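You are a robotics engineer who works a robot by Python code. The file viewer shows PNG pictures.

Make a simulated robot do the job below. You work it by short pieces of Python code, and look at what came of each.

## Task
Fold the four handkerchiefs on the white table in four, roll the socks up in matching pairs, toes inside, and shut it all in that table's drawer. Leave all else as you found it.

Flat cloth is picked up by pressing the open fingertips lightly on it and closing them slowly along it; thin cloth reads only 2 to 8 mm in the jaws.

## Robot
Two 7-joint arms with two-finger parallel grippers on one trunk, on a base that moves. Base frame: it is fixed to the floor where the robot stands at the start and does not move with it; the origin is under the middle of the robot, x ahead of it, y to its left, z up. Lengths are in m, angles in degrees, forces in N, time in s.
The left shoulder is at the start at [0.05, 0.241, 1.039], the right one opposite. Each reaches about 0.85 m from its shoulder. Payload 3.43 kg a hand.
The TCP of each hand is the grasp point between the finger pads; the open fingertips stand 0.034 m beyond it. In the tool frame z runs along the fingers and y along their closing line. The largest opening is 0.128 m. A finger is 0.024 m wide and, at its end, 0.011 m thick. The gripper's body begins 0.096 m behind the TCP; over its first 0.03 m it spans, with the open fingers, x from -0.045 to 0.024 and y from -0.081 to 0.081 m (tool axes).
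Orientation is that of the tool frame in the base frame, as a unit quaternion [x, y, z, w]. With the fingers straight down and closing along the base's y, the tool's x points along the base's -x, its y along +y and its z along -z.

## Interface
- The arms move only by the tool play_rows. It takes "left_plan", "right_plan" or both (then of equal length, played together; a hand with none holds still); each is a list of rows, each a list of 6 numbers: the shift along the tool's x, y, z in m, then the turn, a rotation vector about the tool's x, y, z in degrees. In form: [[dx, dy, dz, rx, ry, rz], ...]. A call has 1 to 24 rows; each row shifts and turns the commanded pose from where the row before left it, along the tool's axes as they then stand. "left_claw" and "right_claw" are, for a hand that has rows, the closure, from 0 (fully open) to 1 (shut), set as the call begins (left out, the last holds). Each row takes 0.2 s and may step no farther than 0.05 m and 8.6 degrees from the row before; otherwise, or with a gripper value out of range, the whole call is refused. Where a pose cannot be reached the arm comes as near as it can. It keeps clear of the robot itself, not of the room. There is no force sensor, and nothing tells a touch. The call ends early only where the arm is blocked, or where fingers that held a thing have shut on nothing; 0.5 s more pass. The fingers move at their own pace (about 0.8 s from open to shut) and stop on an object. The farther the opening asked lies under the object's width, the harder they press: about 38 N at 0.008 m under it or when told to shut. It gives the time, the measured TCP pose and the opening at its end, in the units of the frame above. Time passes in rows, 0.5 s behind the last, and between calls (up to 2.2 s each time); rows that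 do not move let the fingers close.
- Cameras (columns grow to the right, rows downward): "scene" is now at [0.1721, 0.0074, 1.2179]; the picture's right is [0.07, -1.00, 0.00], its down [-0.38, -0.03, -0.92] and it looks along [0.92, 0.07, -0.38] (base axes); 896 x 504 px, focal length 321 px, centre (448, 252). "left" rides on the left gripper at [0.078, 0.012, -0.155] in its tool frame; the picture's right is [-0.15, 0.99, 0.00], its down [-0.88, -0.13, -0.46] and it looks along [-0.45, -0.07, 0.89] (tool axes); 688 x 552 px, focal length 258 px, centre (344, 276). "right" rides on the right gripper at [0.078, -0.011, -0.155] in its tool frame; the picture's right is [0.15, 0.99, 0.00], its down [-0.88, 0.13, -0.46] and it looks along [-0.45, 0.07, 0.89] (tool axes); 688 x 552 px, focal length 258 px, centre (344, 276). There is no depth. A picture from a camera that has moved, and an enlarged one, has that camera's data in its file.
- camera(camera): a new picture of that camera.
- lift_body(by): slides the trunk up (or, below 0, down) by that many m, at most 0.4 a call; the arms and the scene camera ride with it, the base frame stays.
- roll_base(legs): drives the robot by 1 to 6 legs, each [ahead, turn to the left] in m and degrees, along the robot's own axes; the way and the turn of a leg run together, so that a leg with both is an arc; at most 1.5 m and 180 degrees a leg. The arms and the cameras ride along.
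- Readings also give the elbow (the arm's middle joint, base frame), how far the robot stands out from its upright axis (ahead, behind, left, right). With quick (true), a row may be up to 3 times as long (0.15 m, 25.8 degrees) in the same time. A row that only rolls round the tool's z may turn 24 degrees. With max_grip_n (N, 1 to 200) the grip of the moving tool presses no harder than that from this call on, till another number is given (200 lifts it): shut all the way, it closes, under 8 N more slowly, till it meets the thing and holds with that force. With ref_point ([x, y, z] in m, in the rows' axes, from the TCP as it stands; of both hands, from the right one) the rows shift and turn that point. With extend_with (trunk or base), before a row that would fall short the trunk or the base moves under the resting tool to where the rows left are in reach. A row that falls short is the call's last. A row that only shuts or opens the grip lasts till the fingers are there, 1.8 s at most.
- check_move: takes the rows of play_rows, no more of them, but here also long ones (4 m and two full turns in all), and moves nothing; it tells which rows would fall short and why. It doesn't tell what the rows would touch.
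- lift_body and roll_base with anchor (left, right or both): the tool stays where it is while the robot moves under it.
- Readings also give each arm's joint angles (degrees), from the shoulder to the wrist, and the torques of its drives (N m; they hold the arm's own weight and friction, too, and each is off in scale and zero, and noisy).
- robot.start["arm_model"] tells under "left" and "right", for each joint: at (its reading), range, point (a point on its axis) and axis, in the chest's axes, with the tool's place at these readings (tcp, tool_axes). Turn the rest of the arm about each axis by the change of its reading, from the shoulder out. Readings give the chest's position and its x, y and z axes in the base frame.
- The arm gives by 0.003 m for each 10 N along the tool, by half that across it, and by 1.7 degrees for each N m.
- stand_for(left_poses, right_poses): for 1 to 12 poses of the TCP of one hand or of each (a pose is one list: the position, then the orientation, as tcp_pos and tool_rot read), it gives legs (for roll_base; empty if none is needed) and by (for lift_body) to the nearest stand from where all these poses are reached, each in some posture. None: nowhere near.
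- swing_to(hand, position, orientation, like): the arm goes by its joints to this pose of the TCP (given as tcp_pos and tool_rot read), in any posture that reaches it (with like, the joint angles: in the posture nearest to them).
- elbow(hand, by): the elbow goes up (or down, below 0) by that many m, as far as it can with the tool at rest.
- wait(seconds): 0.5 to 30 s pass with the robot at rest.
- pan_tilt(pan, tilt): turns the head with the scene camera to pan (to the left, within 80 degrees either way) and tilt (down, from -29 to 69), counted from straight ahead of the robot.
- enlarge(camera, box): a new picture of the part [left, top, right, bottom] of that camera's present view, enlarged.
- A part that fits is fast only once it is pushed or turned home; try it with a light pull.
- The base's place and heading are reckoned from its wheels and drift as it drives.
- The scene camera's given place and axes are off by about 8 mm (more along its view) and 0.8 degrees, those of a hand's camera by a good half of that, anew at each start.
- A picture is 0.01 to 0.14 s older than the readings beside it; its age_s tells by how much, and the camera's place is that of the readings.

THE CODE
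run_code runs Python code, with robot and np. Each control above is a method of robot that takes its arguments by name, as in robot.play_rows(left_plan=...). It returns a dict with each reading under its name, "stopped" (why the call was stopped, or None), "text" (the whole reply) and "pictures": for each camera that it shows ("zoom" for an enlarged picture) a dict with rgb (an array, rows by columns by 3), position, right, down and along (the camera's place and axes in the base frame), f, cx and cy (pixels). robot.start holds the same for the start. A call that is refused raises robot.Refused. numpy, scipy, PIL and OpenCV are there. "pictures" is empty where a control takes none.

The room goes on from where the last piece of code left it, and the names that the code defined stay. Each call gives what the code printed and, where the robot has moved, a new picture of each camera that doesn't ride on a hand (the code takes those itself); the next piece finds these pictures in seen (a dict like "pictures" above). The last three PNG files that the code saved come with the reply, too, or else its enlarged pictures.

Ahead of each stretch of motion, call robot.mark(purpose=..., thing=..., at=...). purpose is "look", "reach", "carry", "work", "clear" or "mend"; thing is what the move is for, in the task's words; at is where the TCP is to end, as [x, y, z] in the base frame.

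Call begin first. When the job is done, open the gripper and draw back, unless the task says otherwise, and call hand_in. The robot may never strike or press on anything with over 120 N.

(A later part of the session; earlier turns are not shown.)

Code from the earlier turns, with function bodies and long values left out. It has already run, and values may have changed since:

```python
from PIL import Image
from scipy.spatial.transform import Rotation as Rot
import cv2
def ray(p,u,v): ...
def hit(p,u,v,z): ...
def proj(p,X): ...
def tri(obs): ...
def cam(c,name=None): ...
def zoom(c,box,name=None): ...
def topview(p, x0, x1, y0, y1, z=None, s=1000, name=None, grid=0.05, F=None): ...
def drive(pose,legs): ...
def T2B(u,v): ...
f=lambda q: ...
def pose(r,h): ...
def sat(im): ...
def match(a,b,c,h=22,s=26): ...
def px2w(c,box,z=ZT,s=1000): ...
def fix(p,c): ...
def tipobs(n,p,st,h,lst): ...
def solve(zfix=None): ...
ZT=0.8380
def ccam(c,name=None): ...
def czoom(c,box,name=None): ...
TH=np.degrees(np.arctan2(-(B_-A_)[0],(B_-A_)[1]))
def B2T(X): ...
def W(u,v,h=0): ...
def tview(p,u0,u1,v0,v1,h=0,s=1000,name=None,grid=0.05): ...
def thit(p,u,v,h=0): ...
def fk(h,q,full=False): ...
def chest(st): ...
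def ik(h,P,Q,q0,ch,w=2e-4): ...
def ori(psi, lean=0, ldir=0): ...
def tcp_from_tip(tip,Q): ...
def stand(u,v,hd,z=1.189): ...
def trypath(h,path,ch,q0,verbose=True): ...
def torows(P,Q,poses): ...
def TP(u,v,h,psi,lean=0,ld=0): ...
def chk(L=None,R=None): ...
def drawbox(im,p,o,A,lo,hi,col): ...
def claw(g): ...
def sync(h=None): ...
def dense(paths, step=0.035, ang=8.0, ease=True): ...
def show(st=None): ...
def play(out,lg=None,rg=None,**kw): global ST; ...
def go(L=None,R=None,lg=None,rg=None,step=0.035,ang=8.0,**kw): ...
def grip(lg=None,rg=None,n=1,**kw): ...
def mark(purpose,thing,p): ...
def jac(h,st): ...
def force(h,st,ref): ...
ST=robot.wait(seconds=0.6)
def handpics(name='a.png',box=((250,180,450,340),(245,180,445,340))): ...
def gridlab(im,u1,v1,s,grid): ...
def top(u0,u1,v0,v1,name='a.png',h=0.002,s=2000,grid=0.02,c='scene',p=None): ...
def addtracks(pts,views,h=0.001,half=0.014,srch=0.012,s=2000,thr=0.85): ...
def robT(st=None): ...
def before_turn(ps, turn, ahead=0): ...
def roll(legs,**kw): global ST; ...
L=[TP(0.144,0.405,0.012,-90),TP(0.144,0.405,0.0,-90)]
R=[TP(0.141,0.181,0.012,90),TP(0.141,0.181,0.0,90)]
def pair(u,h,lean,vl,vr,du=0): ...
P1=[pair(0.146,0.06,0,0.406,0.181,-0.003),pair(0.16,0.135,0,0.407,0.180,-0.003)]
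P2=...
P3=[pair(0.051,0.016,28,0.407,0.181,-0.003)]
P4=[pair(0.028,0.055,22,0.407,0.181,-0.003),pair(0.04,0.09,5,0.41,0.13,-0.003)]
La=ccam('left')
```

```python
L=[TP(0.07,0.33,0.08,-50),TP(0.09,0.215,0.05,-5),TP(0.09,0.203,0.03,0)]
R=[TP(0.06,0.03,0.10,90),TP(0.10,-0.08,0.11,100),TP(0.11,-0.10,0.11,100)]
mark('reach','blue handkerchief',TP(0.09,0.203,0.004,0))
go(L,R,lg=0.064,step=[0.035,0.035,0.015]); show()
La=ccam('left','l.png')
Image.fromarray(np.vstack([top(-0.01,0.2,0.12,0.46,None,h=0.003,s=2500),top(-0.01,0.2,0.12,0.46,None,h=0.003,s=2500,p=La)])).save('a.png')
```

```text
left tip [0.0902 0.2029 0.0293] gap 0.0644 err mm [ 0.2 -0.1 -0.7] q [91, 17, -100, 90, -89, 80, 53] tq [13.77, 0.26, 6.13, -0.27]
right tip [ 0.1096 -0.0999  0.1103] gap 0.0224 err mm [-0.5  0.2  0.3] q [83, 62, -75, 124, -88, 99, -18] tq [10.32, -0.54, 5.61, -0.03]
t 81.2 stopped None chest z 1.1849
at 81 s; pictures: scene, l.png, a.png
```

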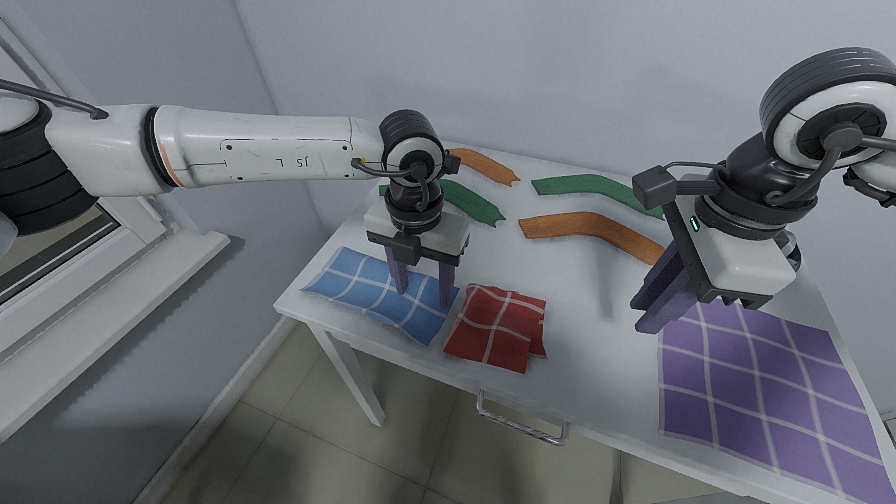

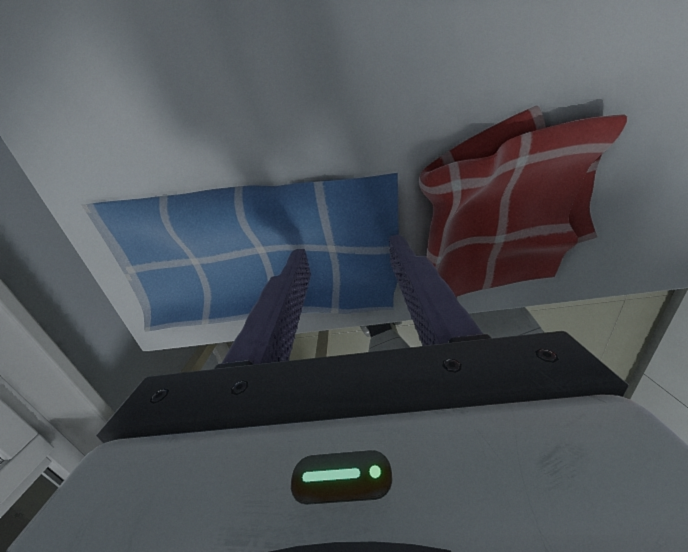

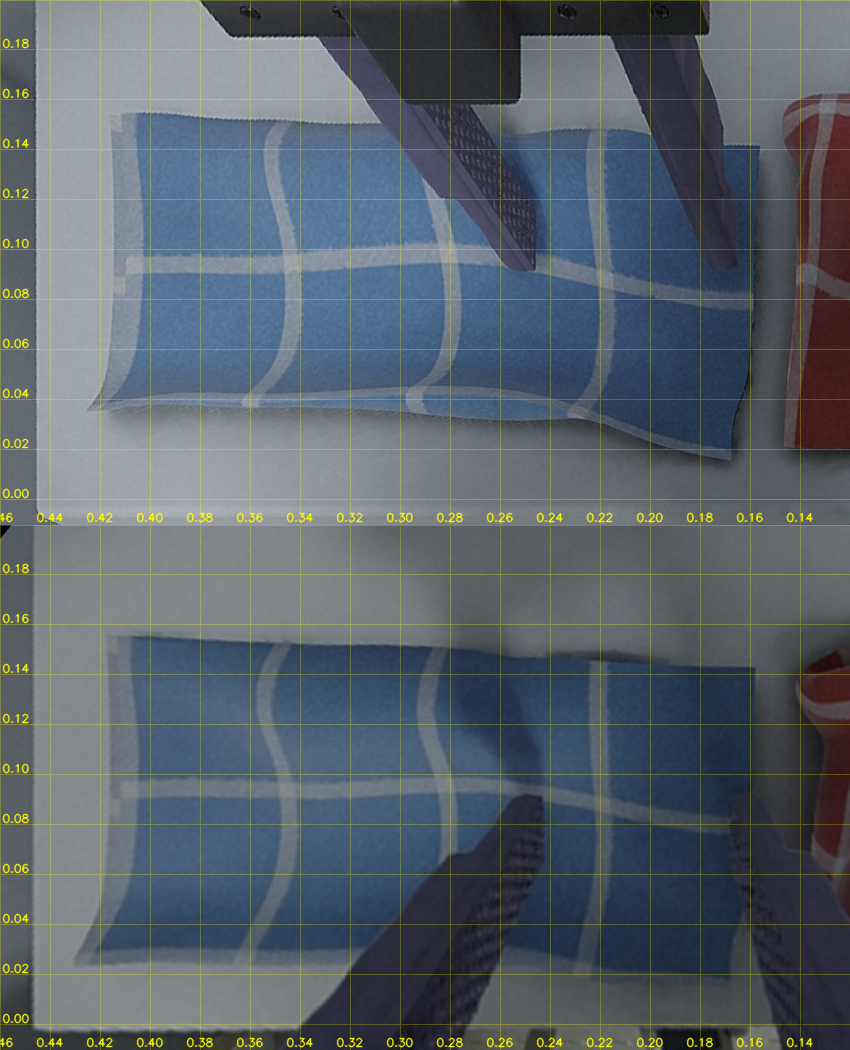

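```python
go([TP(0.084,0.201,0.012,0),TP(0.084,0.201,-0.0005,0)],step=[0.015,0.006]); show()
mark('work','blue handkerchief',TP(0.084,0.201,0.004,0))
grip(lg=0,max_grip_n=20); show()
La=czoom('left',[120,100,480,388],'l.png')
_=top(-0.01,0.2,0.12,0.46,'a.png',h=0.003,s=2500)
```

```text
left tip [0.0847 0.2006 0.0039] gap 0.0641 err mm [ 0.6 -0.3  4.4] q [88, 17, -101, 91, -92, 78, 54] tq [9.22, -0.87, 3.29, -0.4]
right tip [ 0.1089 -0.0997  0.1107] gap 0.0224 err mm [-1.2  0.3  0.7] q [83, 62, -75, 124, -88, 99, -18] tq [10.04, 0.36, 4.86, -0.55]
t 82.2 stopped None chest z 1.1851
left tip [0.0856 0.1983 0.004 ] gap 0.0126 err mm [ 1.5 -2.5  4.5] q [90, 17, -103, 91, -91, 77, 54] tq [10.1, 0.25, 2.34, -0.04]
right tip [ 0.1092 -0.1001  0.1104] gap 0.0224 err mm [-0.9 -0.1  0.4] q [84, 62, -77, 124, -88, 99, -18] tq [10.14, 0.82, 6.0, -0.17]
t 85.4 stopped None chest z 1.1849
at 86 s; pictures: scene, l.png, a.png
```

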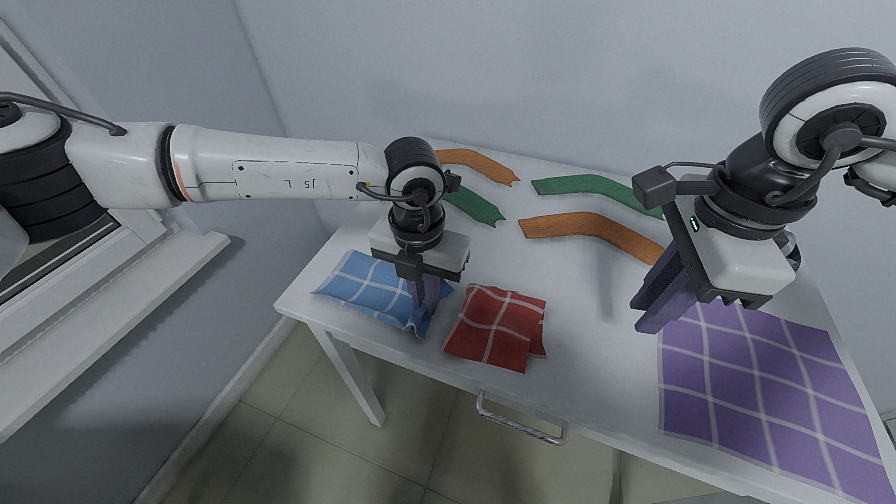

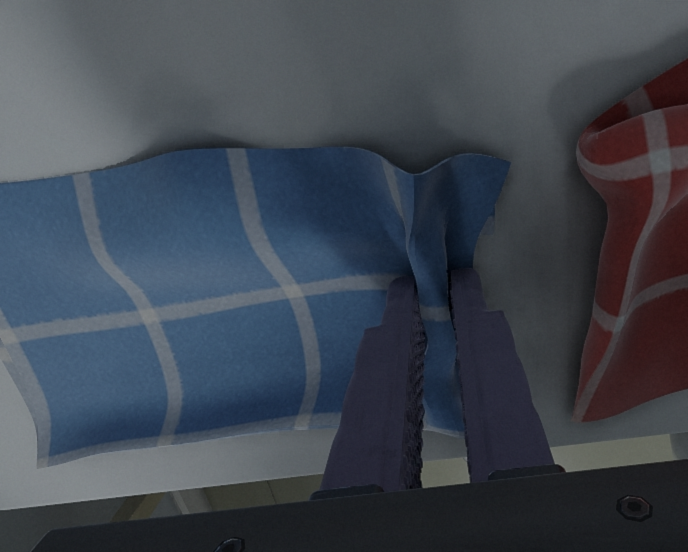

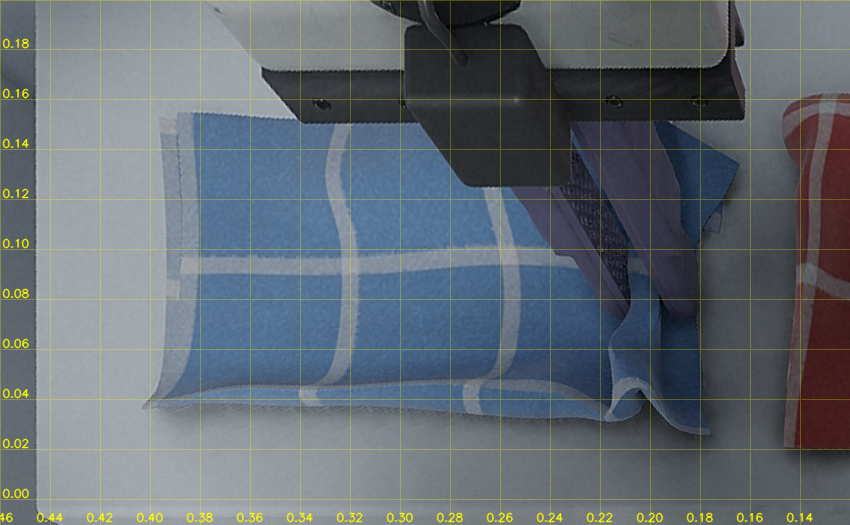

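```python
play({'left':[TP(0.084,0.201,0.0025,0)]*3},lg=0,max_grip_n=30); show()
La=czoom('left',[120,100,480,388],'l.png')
_=top(-0.01,0.2,0.12,0.46,'a.png',h=0.003,s=2500)
```

```text
left tip [0.0851 0.1998 0.0041] gap 0.0115 err mm [ 1.2 -1.1  1.6] q [90, 17, -103, 91, -91, 77, 54] tq [12.16, -0.73, 4.47, -0.37]
right tip [ 0.1094 -0.0999  0.1105] gap 0.0224 err mm [-0.7  0.1  0.5] q [84, 62, -76, 124, -88, 99, -18] tq [10.22, -0.29, 5.53, -1.01]
t 86.5 stopped None chest z 1.1849
at 87 s; pictures: scene, l.png, a.png
```

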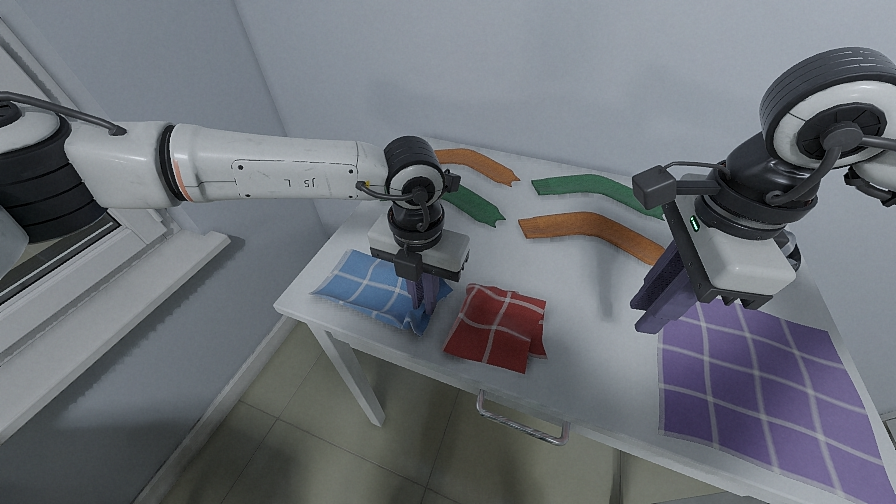

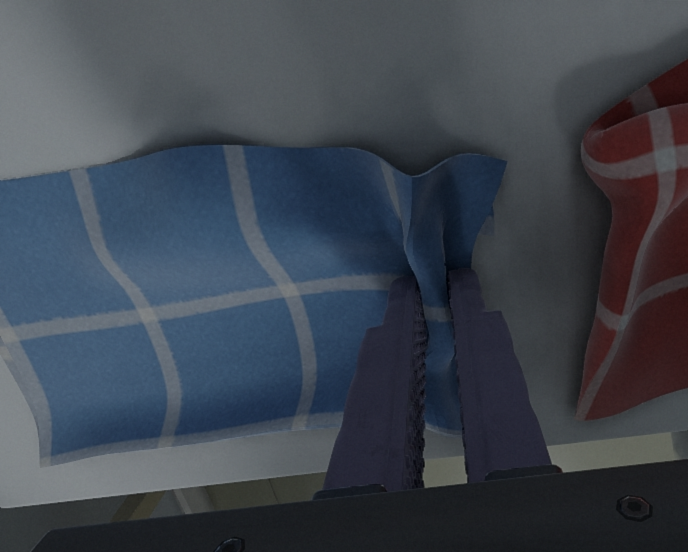

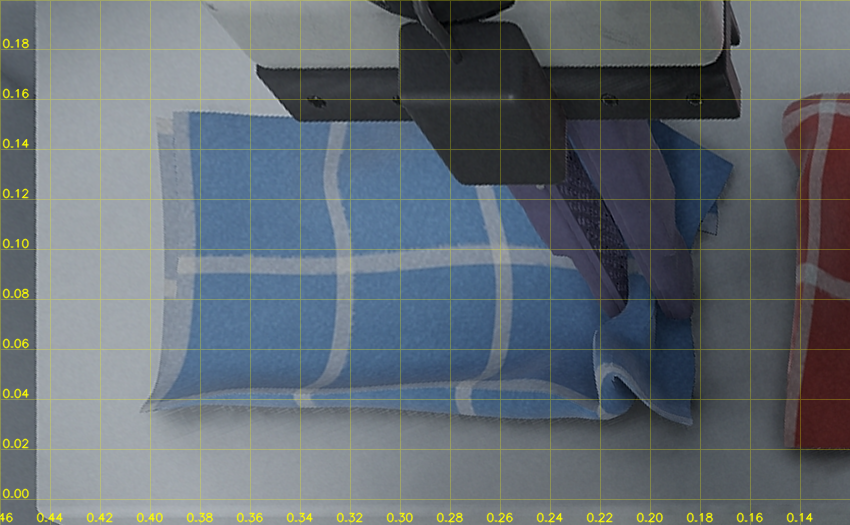

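```python
L=[TP(0.085,0.213,0.038,0,3,-90),TP(0.090,0.262,0.078,0,12,-90),TP(0.095,0.312,0.052,0,20,-90),TP(0.096,0.333,0.020,0,24,-90)]
mark('work','blue handkerchief',L[-1])
go(L,step=0.016,ang=5); show()
La=czoom('left',[150,100,510,388],'l.png')
z2=czoom('scene',[270,210,450,350],'b.png')
_=top(-0.01,0.2,0.2,0.46,'a.png',h=0.003,s=2500,p=La)
```

```text
left tip [0.0966 0.3326 0.0195] gap 0.0115 err mm [ 0.7 -0.5 -0.5] q [81, 40, -90, 77, -72, 76, 13] tq [14.28, 0.27, 5.79, 1.14]
right tip [ 0.1096 -0.0999  0.1103] gap 0.0224 err mm [-0.5  0.2  0.3] q [84, 62, -76, 124, -88, 99, -18] tq [10.52, -0.25, 5.86, -0.47]
t 89.6 stopped None chest z 1.1849
at 90 s; pictures: scene, l.png, b.png, a.png
```

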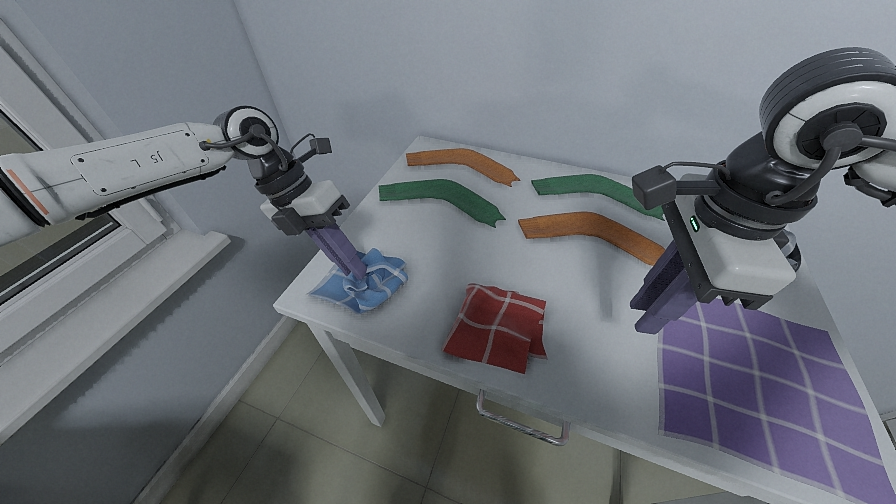

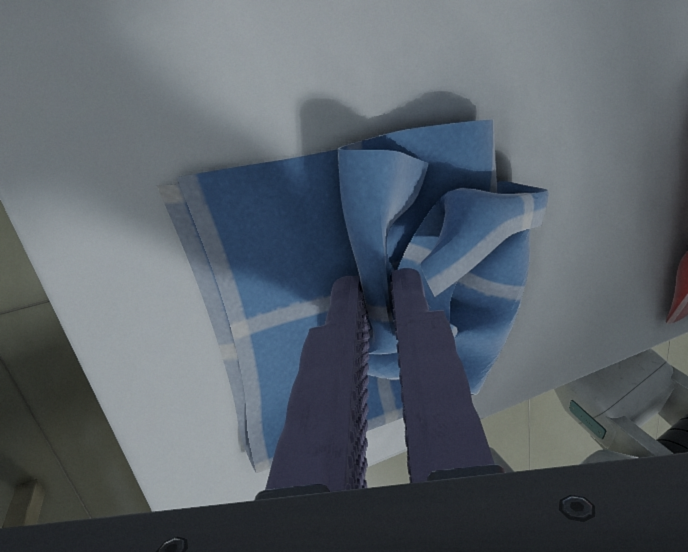

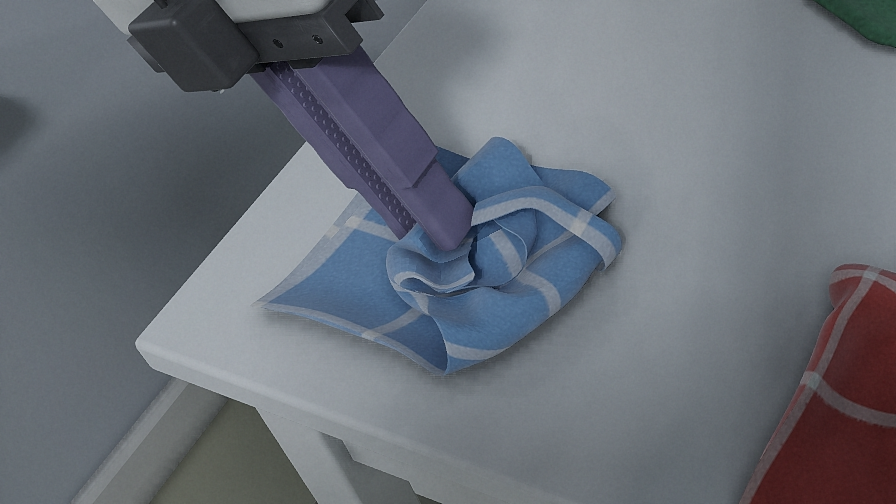

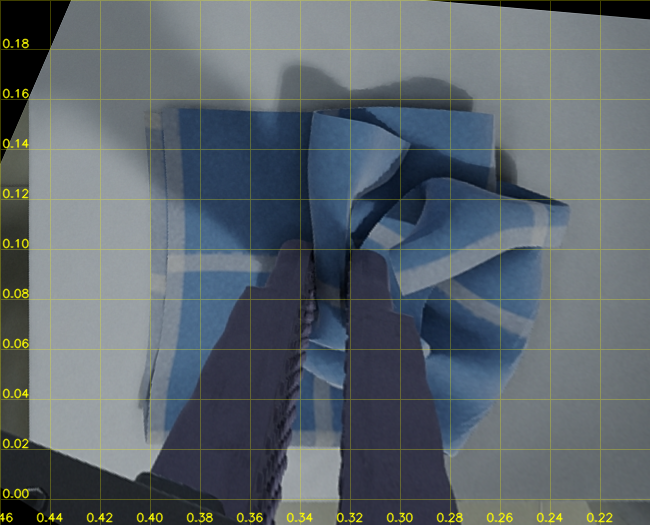

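```python
L=[TP(0.095,0.315,0.07,0,18,-90),TP(0.090,0.26,0.10,0,8,-90),TP(0.085,0.205,0.06,0,0,-90),TP(0.084,0.185,0.03,0,0,-90)]
mark('mend','blue handkerchief',L[-1])
go(L,step=0.018,ang=5); show()
La=czoom('left',[120,100,480,388],'l.png')
z2=czoom('scene',[290,215,480,357],'b.png')
```

```text
left tip [0.0842 0.185  0.0291] gap 0.0115 err mm [ 0.2 -0.1 -0.9] q [92, 15, -100, 92, -89, 80, 56] tq [13.57, -0.08, 6.49, -0.15]
right tip [ 0.1096 -0.0998  0.1103] gap 0.0224 err mm [-0.5  0.3  0.3] q [84, 62, -76, 124, -88, 99, -18] tq [10.49, 0.34, 5.82, -0.72]
t 92.7 stopped None chest z 1.1836
at 93 s; pictures: scene, l.png, b.png
```

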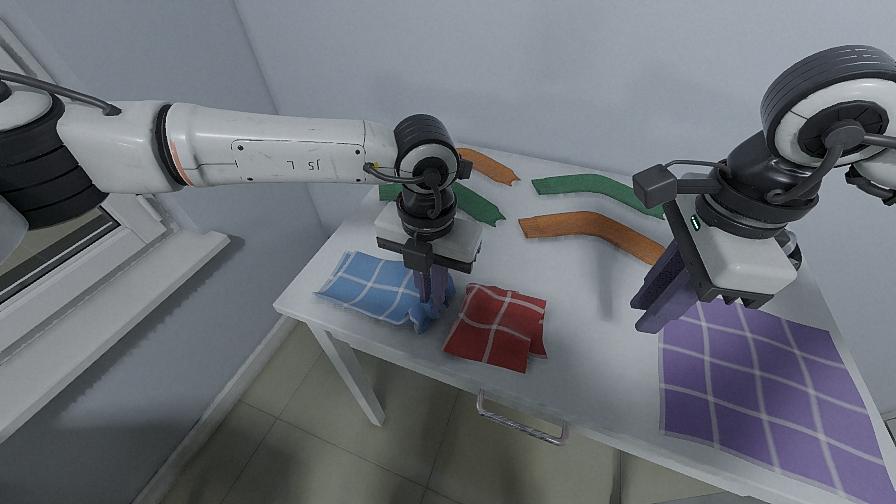

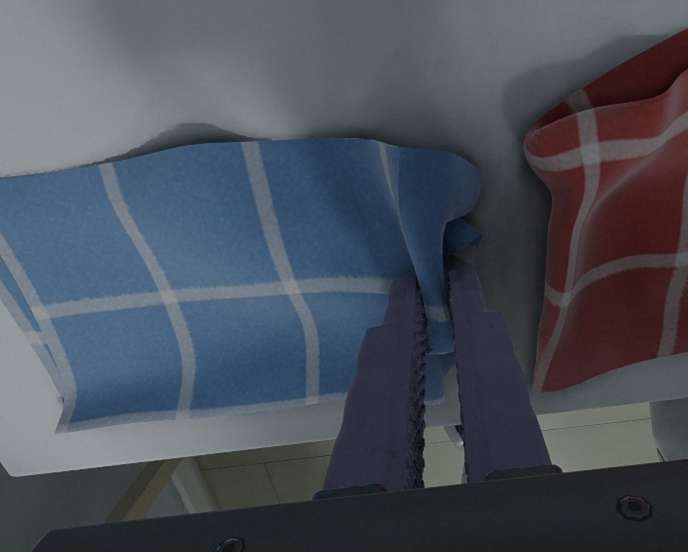

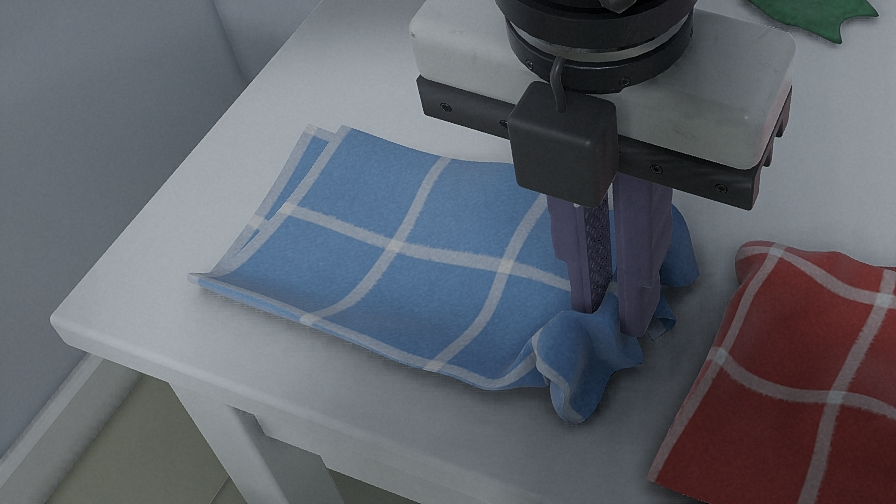

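```python
mark('mend','blue handkerchief',TP(0.05,0.385,0.08,-90))
grip(lg=0.05,max_grip_n=200)
L=[TP(0.084,0.19,0.07,0),TP(0.07,0.33,0.10,-55),TP(0.05,0.385,0.09,-90)]
R=[TP(0.11,-0.09,0.11,100),TP(0.08,0.0,0.11,95),TP(0.06,0.09,0.10,90)]
go(L,R,lg=0.055,rg=0.055,step=[0.02,0.035,0.03]); show()
La=ccam('left');Ra=ccam('right')
Image.fromarray(np.vstack([top(-0.01,0.2,0.12,0.46,None,h=0.003,s=2500),top(-0.01,0.2,0.12,0.46,None,h=0.003,s=2500,p=La)])).save('a.png')
z2=czoom('scene',[290,215,480,357],'b.png')
```

```text
left tip [0.0506 0.3852 0.0889] gap 0.0546 err mm [ 0.6  0.2 -1.1] q [95, 45, -95, 97, -87, 88, -58] tq [13.0, -1.37, 5.96, -0.67]
right tip [0.0601 0.0903 0.0994] gap 0.0552 err mm [ 0.1  0.5 -0.6] q [86, 24, -81, 109, -92, 98, 14] tq [13.06, 0.02, 6.07, -0.2]
t 96.8 stopped None chest z 1.1863
at 97 s; pictures: scene, a.png, b.png
```

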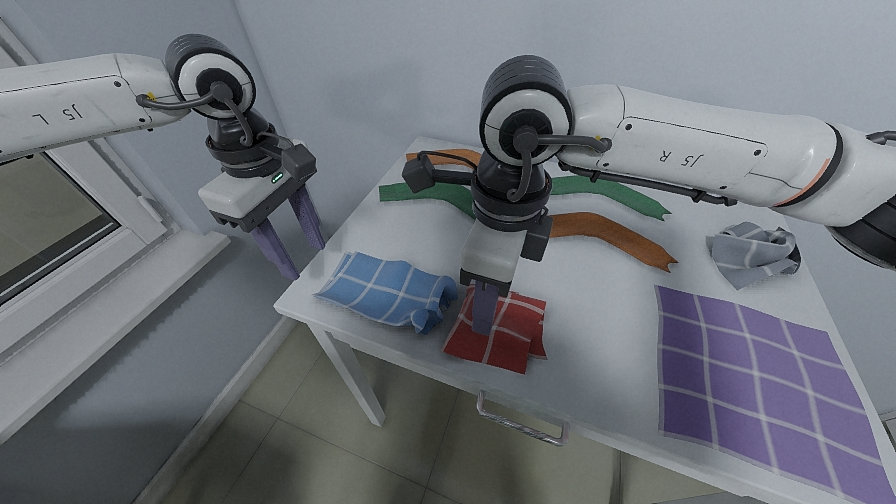

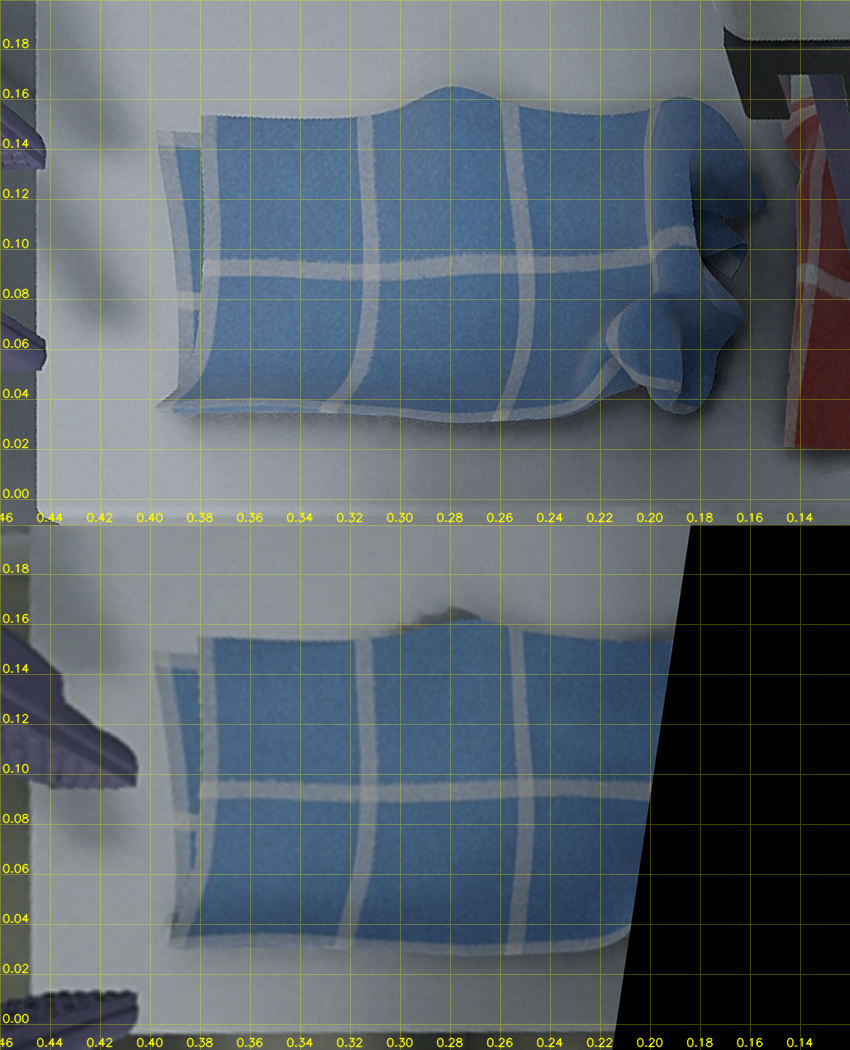

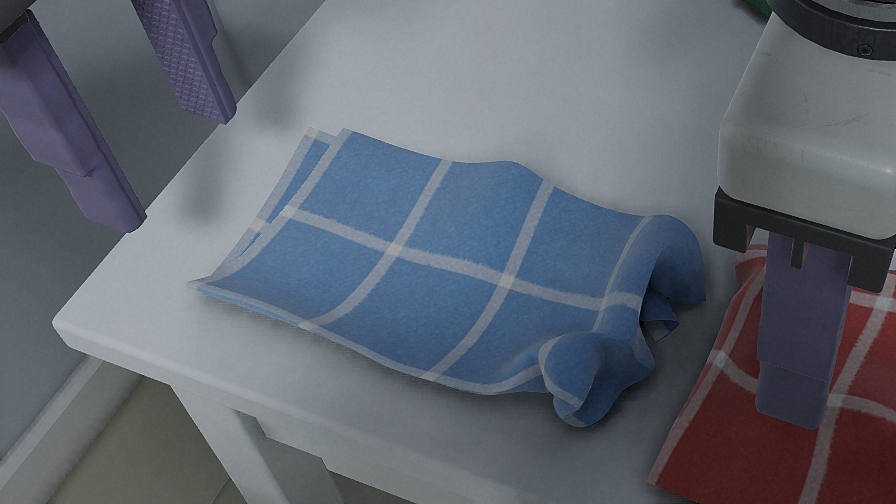

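```python
def overlay(p,pts,col=(255,255,0),im=None,closed=True):
    im=p['rgb'].copy() if im is None else im
    q=np.array([proj(p,X) for X in pts]).astype(np.int32)
    cv2.polylines(im,[q],closed,col,1,cv2.LINE_AA); return im
c,A=chest(ST); ims=[]
for p in (La,Ra):
    im=None
    for x,col in((0.10,(255,0,0)),(0.15,(255,255,0)),(0.20,(0,255,0))):
        pts=[c+A@np.array([x,y,ZT-c[2]]) for y in np.linspace(-0.2,0.25,10)]
        pts=[X for X in pts if (X-p['position'])@p['along']>0.05]
        im=overlay(p,pts,col,im,False)
    ims.append(im)
Image.fromarray(np.hstack(ims)).save('a.png')
```

```text
at 97 s; pictures: a.png
```

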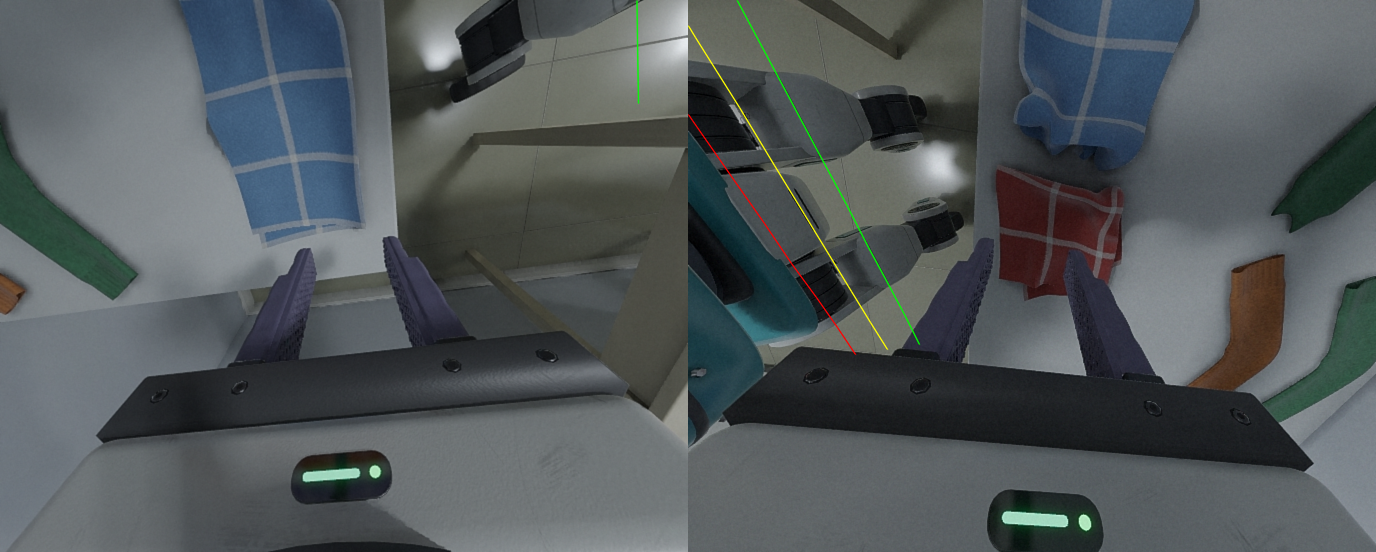

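```python
def hd(a): return np.array([np.cos(np.radians(a)),np.sin(np.radians(a))])
def duo(c,h,phi,s,gam=0,alpha=0):
    # two hands on a line through c (heading phi from right to left), half spacing s,
    # tops leaning apart by gam, fingers leaning by alpha towards heading phi-90
    out=[]
    for sg in(1,-1):
        p=np.array(c)+sg*s*hd(phi); psi=phi-180 if sg>0 else phi
        Q=ori(psi,gam,psi); a=np.radians(phi-90+TH)
        Q=Rot.from_rotvec(np.array([np.sin(a),-np.cos(a),0])*np.radians(alpha))*Q
        out.append((tcp_from_tip(W(p[0],p[1],h),Q),Q))
    return tuple(out)
def go2(ps,**kw): return go([p[0] for p in ps],[p[1] for p in ps],**kw)
def chk2(ps): return chk([p[0] for p in ps],[p[1] for p in ps])
c0=np.array([0.155,0.297]); phi=55; t=hd(phi+90)
plan=[duo((0.041,0.297),0.04,90,0.077,15),duo((0.041,0.297),0.0055,90,0.077,15),duo((0.08,0.29),0.14,80,0.077,15),
      duo(c0-0.07*t+0.025*hd(phi),0.14,phi,0.077,15),duo(c0+0.045*t+0.025*hd(phi),0.015,phi,0.077,15,25),duo(c0+0.06*t,0.08,phi,0.077,15,10),
      duo(c0,0.08,100,0.07,15),duo(c0,0.03,phi+90,0.04,24),duo(c0,0.006,phi+90,0.04,24),duo(c0,0.14,phi+90,0.04,24),duo((0.16,0.35),0.14,90,0.04,24),duo((0.06,0.35),0.02,90,0.04,24,25)]
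_=chk2(plan)
for k,h in enumerate(('left','right')):
    q=np.array(ST[h+'_joint angles'])
    for p in plan:
        q,e=ik(h,*p[k],q,chest(ST)); print(h,np.round(q),'%.3f'%e)
```

```text
left hand would fall short: row 4, 5 (row 4: the arm is stretched; short by 0.077 m and 10.0 degrees; another posture of the arm reaches the last pose; with extend_with the robot looks for a place from which the rows are in reach)
right hand would fall short: row 8, 9, 10 (row 8: the arm is stretched; short by 0.011 m and 7.0 degrees; another posture of the arm reaches the last pose; with extend_with the robot looks for a place from which the rows are in reach)
left [ 86.  51. -93.  93. -79.  79. -69.] 0.000
left [ 83.  50. -94.  92. -81.  75. -71.] 0.000
left [ 95.  39. -89.  76. -72.  93. -81.] 0.000
left [  95.   -4.  -89.    7.  -80.   94. -131.] 0.052
left [  76.   34.  -81.   51.  -71.   75. -137.] 0.000
left [  87.   30.  -86.   54.  -75.   90. -122.] 0.000
left [ 89.  34. -90.  69. -77.  83. -66.] 0.000
left [ 79.  47. -88. 100. -98.  61.  -2.] 0.000
left [  77.   47.  -89.   99. -100.   58.   -2.] 0.000
left [ 90.  47. -83. 102. -88.  73.  -1.] 0.000
left [ 89.  27. -76.  45. -76.  99. -89.] 0.000
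left [ 65.  67. -78. 102. -81.  53. -89.] 0.000
right [  77.   13.  -84.   99. -106.   80.   15.] 0.000
right [  74.   13.  -87.   98. -110.   77.   15.] 0.000
right [ 86.  13. -77.  98. -98.  89.  24.] 0.000
right [  88.   12.  -78.   80. -102.   89.   31.] 0.000
right [  81.  -16.  -99.   72. -123.   93.   52.] 0.000
right [  84.   -5.  -86.   86. -114.   94.   54.] 0.000
right [ 80.  10. -75.  71. -99.  85. -21.] 0.000
right [  83.  -17.  -87.    8.  -73.   86. -102.] 0.013
right [  81.  -17.  -98.    8.  -62.   83. -103.] 0.015
right [  95.  -17. -100.    8.  -54.   94.  -99.] 0.011
right [ 109.    1. -114.   65.  -56.   55.  -16.] 0.000
right [  99.   -8. -117.   95. -123.   57.   45.] 0.000
at 97 s; pictures: scene
```

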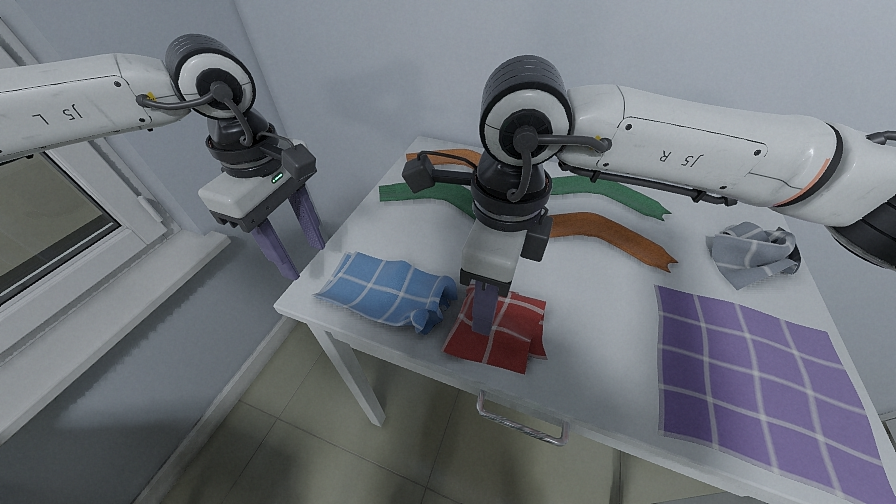

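```python
mark('reach','blue handkerchief',TP(0.107,0.406,0.09,-90))
roll([[0.06,0]]); show()
_=chk2(plan)
La=ccam('left');Ra=ccam('right')
Image.fromarray(np.vstack([top(-0.01,0.2,0.12,0.46,None,h=0.015,s=2500),top(-0.01,0.2,0.12,0.46,None,h=0.015,s=2500,p=Ra)])).save('a.png')
```

```text
base [-0.2728  0.0289 20.0869] None
left tip [0.1077 0.4056 0.0888] gap 0.0546 err mm [0. 0. 0.] q [95, 45, -95, 97, -87, 88, -58] tq [12.89, -0.42, 6.01, -0.48]
right tip [0.1166 0.1109 0.0994] gap 0.0552 err mm [0. 0. 0.] q [86, 24, -81, 109, -92, 98, 14] tq [13.8, -0.02, 6.3, -0.48]
t 98.0 stopped None chest z 1.1862
left hand would fall short: row 4 (row 4: the arm is stretched; short by 0.018 m and 2.0 degrees; another posture of the arm reaches the last pose; with extend_with the robot looks for a place from which the rows are in reach)
at 98 s; pictures: scene, a.png
```

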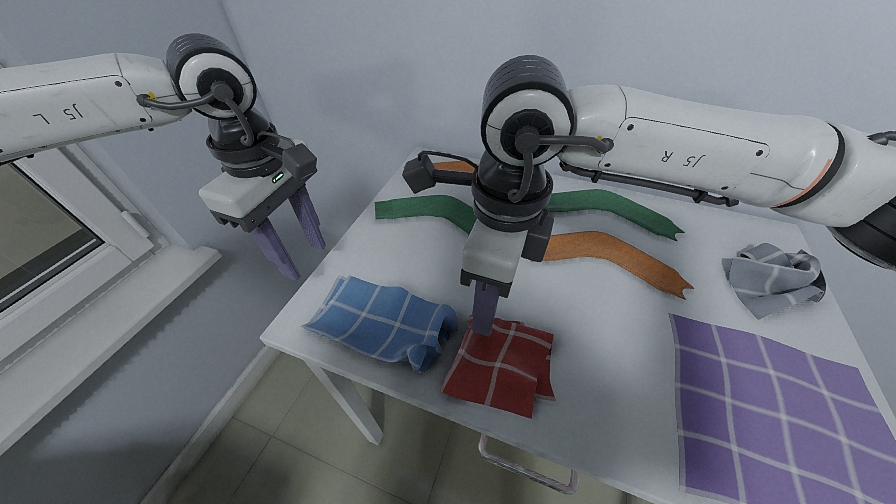

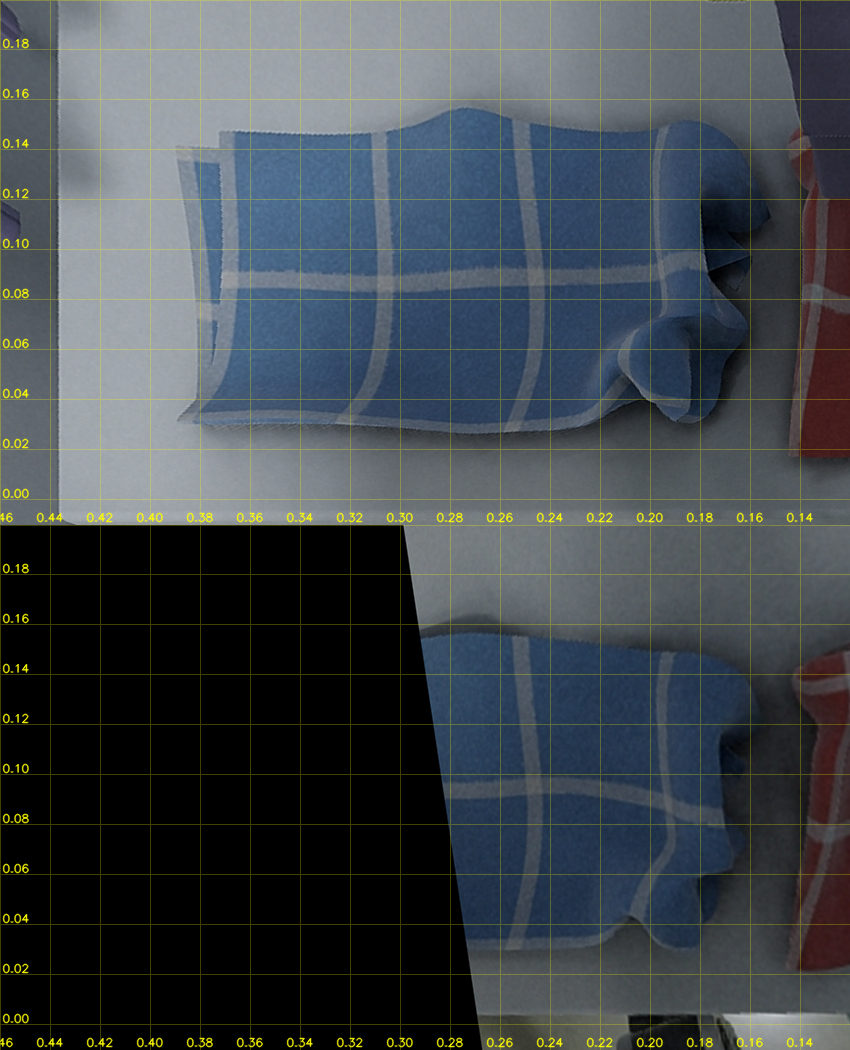

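```python
ps=[duo((0.045,0.293),0.05,90,0.078,15),duo((0.040,0.293),0.02,90,0.073,15),duo((0.040,0.293),0.006,90,0.073,15)]
mark('mend','blue handkerchief',ps[-1][0])
go2(ps,lg=0.044,rg=0.044,step=[0.03,0.015,0.007]); show()
grip(0,0,max_grip_n=30); show()
_=handpics(box=((170,60,520,340),(165,60,515,340)))
z2=czoom('scene',[290,255,480,397],'b.png')
```

```text
left tip [0.0398 0.3656 0.007 ] gap 0.0434 err mm [-0.4 -0.5  1.1] q [82, 58, -95, 109, -85, 73, -61] tq [10.09, 1.06, 5.11, 1.06]
right tip [0.0404 0.2199 0.0064] gap 0.0442 err mm [ 0.3 -0.   0.4] q [73, 14, -89, 110, -113, 79, 26] tq [12.74, -1.54, 5.94, 1.23]
t 100.2 stopped None chest z 1.1863
left tip [0.0394 0.3655 0.0073] gap 0.0022 err mm [-0.5 -0.5  1.3] q [82, 58, -95, 108, -84, 73, -62] tq [9.77, 0.92, 5.14, 0.36]
right tip [0.0397 0.2199 0.0066] gap 0.002 err mm [-0.2 -0.1  0.6] q [73, 14, -89, 110, -113, 79, 26] tq [11.87, -1.32, 5.39, 1.1]
t 102.4 stopped None chest z 1.1863
at 102 s; pictures: scene, a.png, b.png
```

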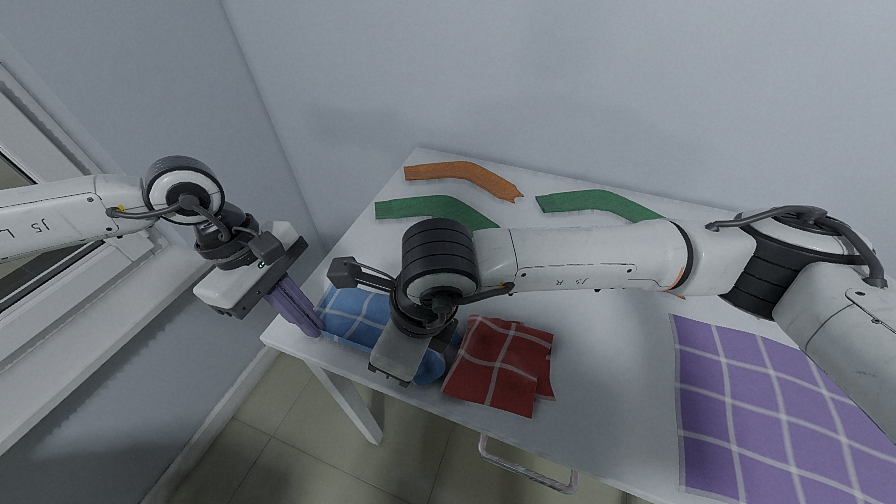

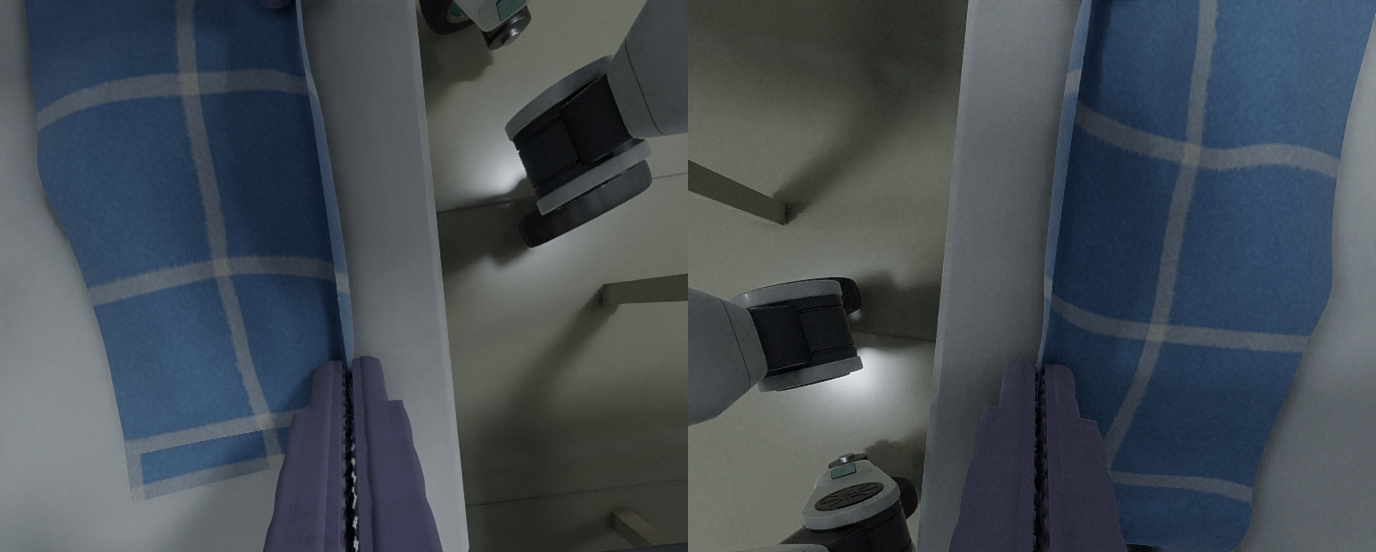

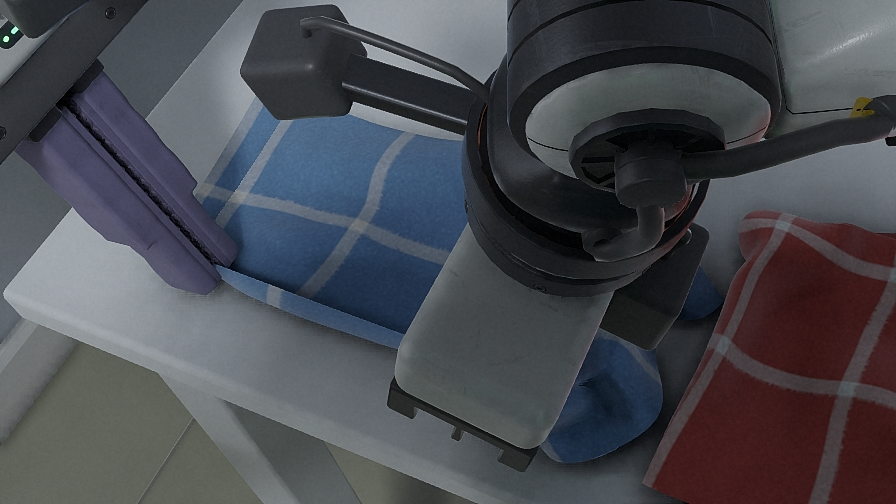

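```python
c0=np.array([0.155,0.297]); phi=55; t=hd(phi+90); off=0.03*hd(phi)
ps=[duo((0.06,0.296),0.06,88,0.0735,15),duo((0.13,0.29),0.135,72,0.074,15,5),duo(c0-0.07*t+off,0.15,phi,0.074,15,10)]
assert 'every row' in chk2(ps)['text']
mark('mend','blue handkerchief',ps[-1][0])
go2(ps,step=0.022,ang=5); show()
z2=czoom('scene',[270,150,560,370],'b.png')
_=handpics(box=((100,0,600,400),(100,0,600,400)))
```

```text
every row is in reach
left tip [0.271  0.3415 0.1504] gap 0.002 err mm [-1.2 -0.7  0.5] q [94, 9, -85, 30, -75, 96, -123] tq [17.79, 0.97, 2.94, 0.0]
right tip [0.1869 0.2213 0.1507] gap 0.002 err mm [-0.2  0.4  0.7] q [91, 9, -80, 93, -107, 97, 45] tq [14.57, 0.51, 5.87, -0.47]
t 105.7 stopped None chest z 1.1867
at 107 s; pictures: scene, b.png, a.png
```

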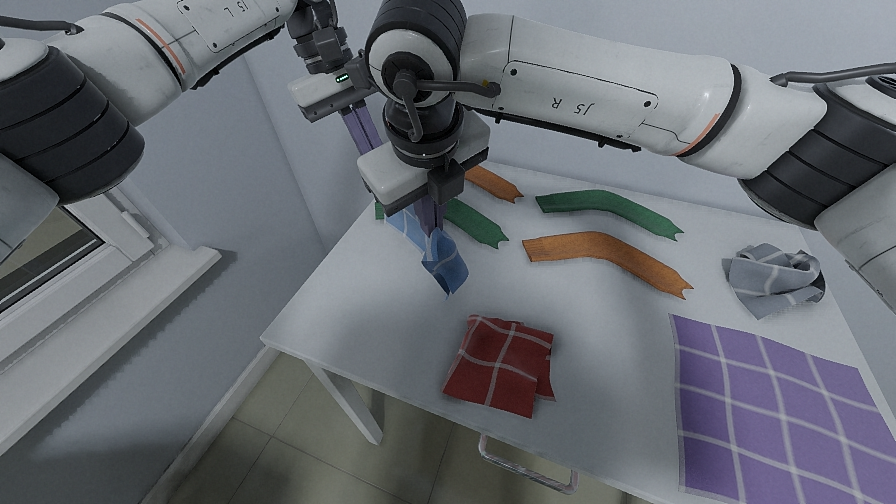

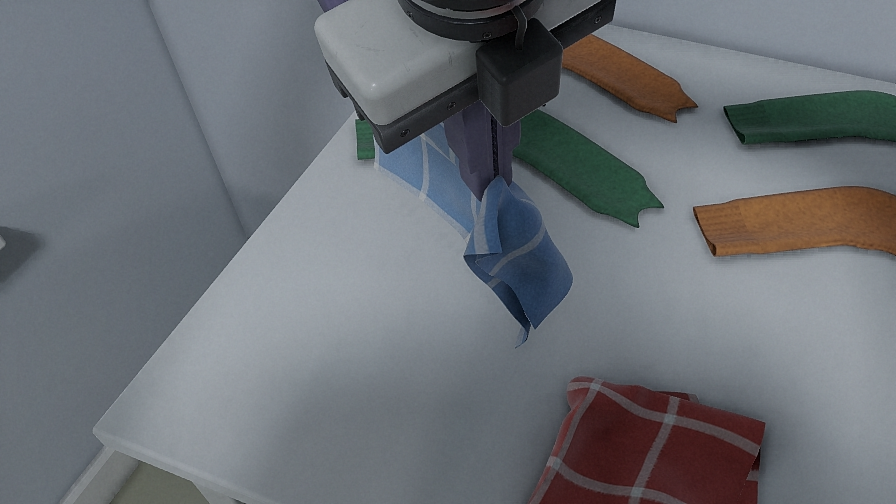

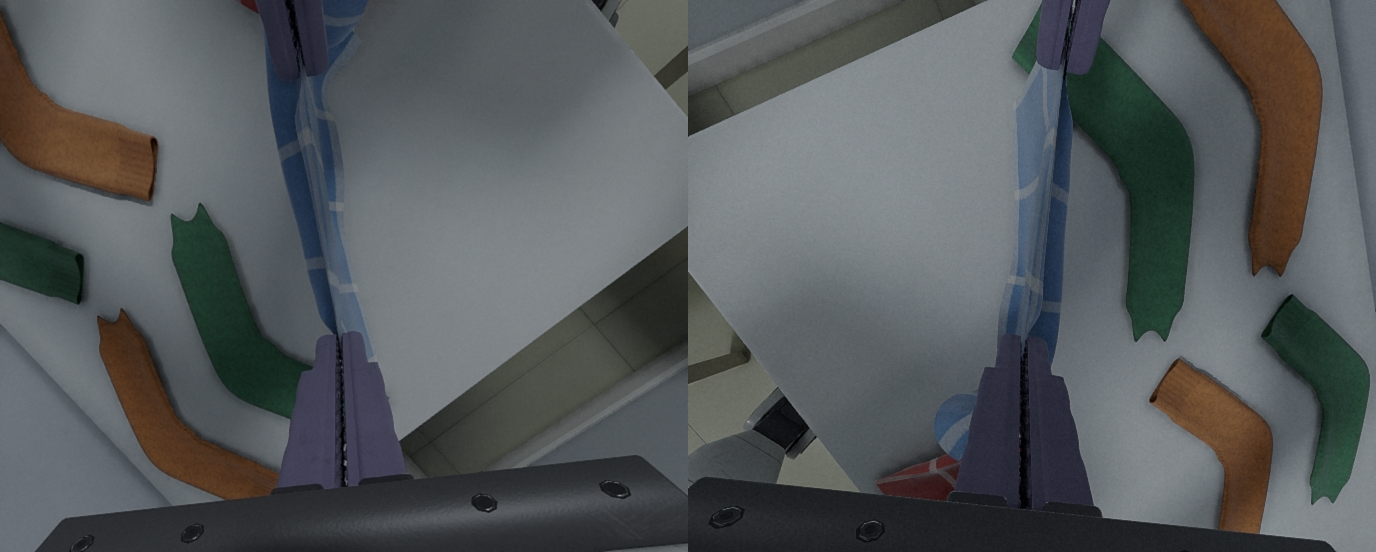

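```python
e=hd(phi)
ps=[duo(c0-0.065*t+0.0*e,0.135,phi,0.074,15,10),duo(c0-0.045*t+0.008*e,0.10,phi,0.074,15,12),duo(c0-0.005*t+0.024*e,0.055,phi,0.074,15,18),duo(c0+0.03*t+0.036*e,0.024,phi,0.074,15,24),duo(c0+0.048*t+0.04*e,0.016,phi,0.074,15,26)]
assert 'every row' in chk2(ps)['text']
mark('mend','blue handkerchief',ps[-1][0])
go2(ps,step=0.014,ang=5); show()
z2=czoom('scene',[270,200,530,400],'b.png')
_=handpics(box=((100,0,600,400),(100,0,600,400)))
```

```text
right hand would fall short: row 5 (row 5: the arm would meet the robot's body; short by 0.008 m and 1.0 degrees; no clear posture reaches the last pose from here; it does with the tool turned by [6.0, 13.0, 3.0] degrees about the base axes; with extend_with the robot looks for a place from which the rows are in reach)
Traceback (most recent call last):
  File "code56", line 4, in <module>
    assert 'every row' in chk2(ps)['text']
           ^^^^^^^^^^^^^^^^^^^^^^^^^^^^^^^
AssertionError
at 107 s; pictures: scene
```

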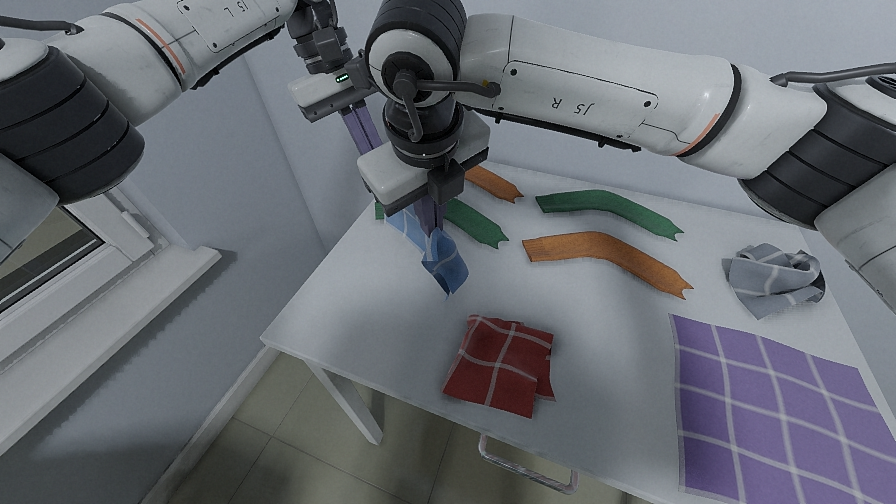

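```python
ps=[duo(c0-0.065*t+0.0*e,0.135,phi,0.074,15,10),duo(c0-0.045*t+0.008*e,0.10,phi,0.074,15,11),duo(c0-0.005*t+0.024*e,0.055,phi,0.074,15,13),duo(c0+0.03*t+0.036*e,0.024,phi,0.074,15,15),duo(c0+0.046*t+0.04*e,0.015,phi,0.074,15,16)]
assert 'every row' in chk2(ps)['text']
mark('mend','blue handkerchief',ps[-1][0])
go2(ps,step=0.014,ang=5); show()
z2=czoom('scene',[270,200,530,400],'b.png')
_=handpics(box=((100,0,600,400),(100,0,600,400)))
```

```text
every row is in reach
left tip [0.1827 0.4161 0.0152] gap 0.002 err mm [-0.1 -0.8  0.2] q [79, 40, -86, 67, -76, 77, -123] tq [15.38, 2.06, 5.45, 0.23]
right tip [0.0978 0.2964 0.015 ] gap 0.002 err mm [-0.1  0.8 -0.1] q [79, -12, -95, 82, -121, 92, 59] tq [12.33, -2.01, 5.79, 0.77]
t 110.7 stopped None chest z 1.1868
at 111 s; pictures: scene, b.png, a.png
```

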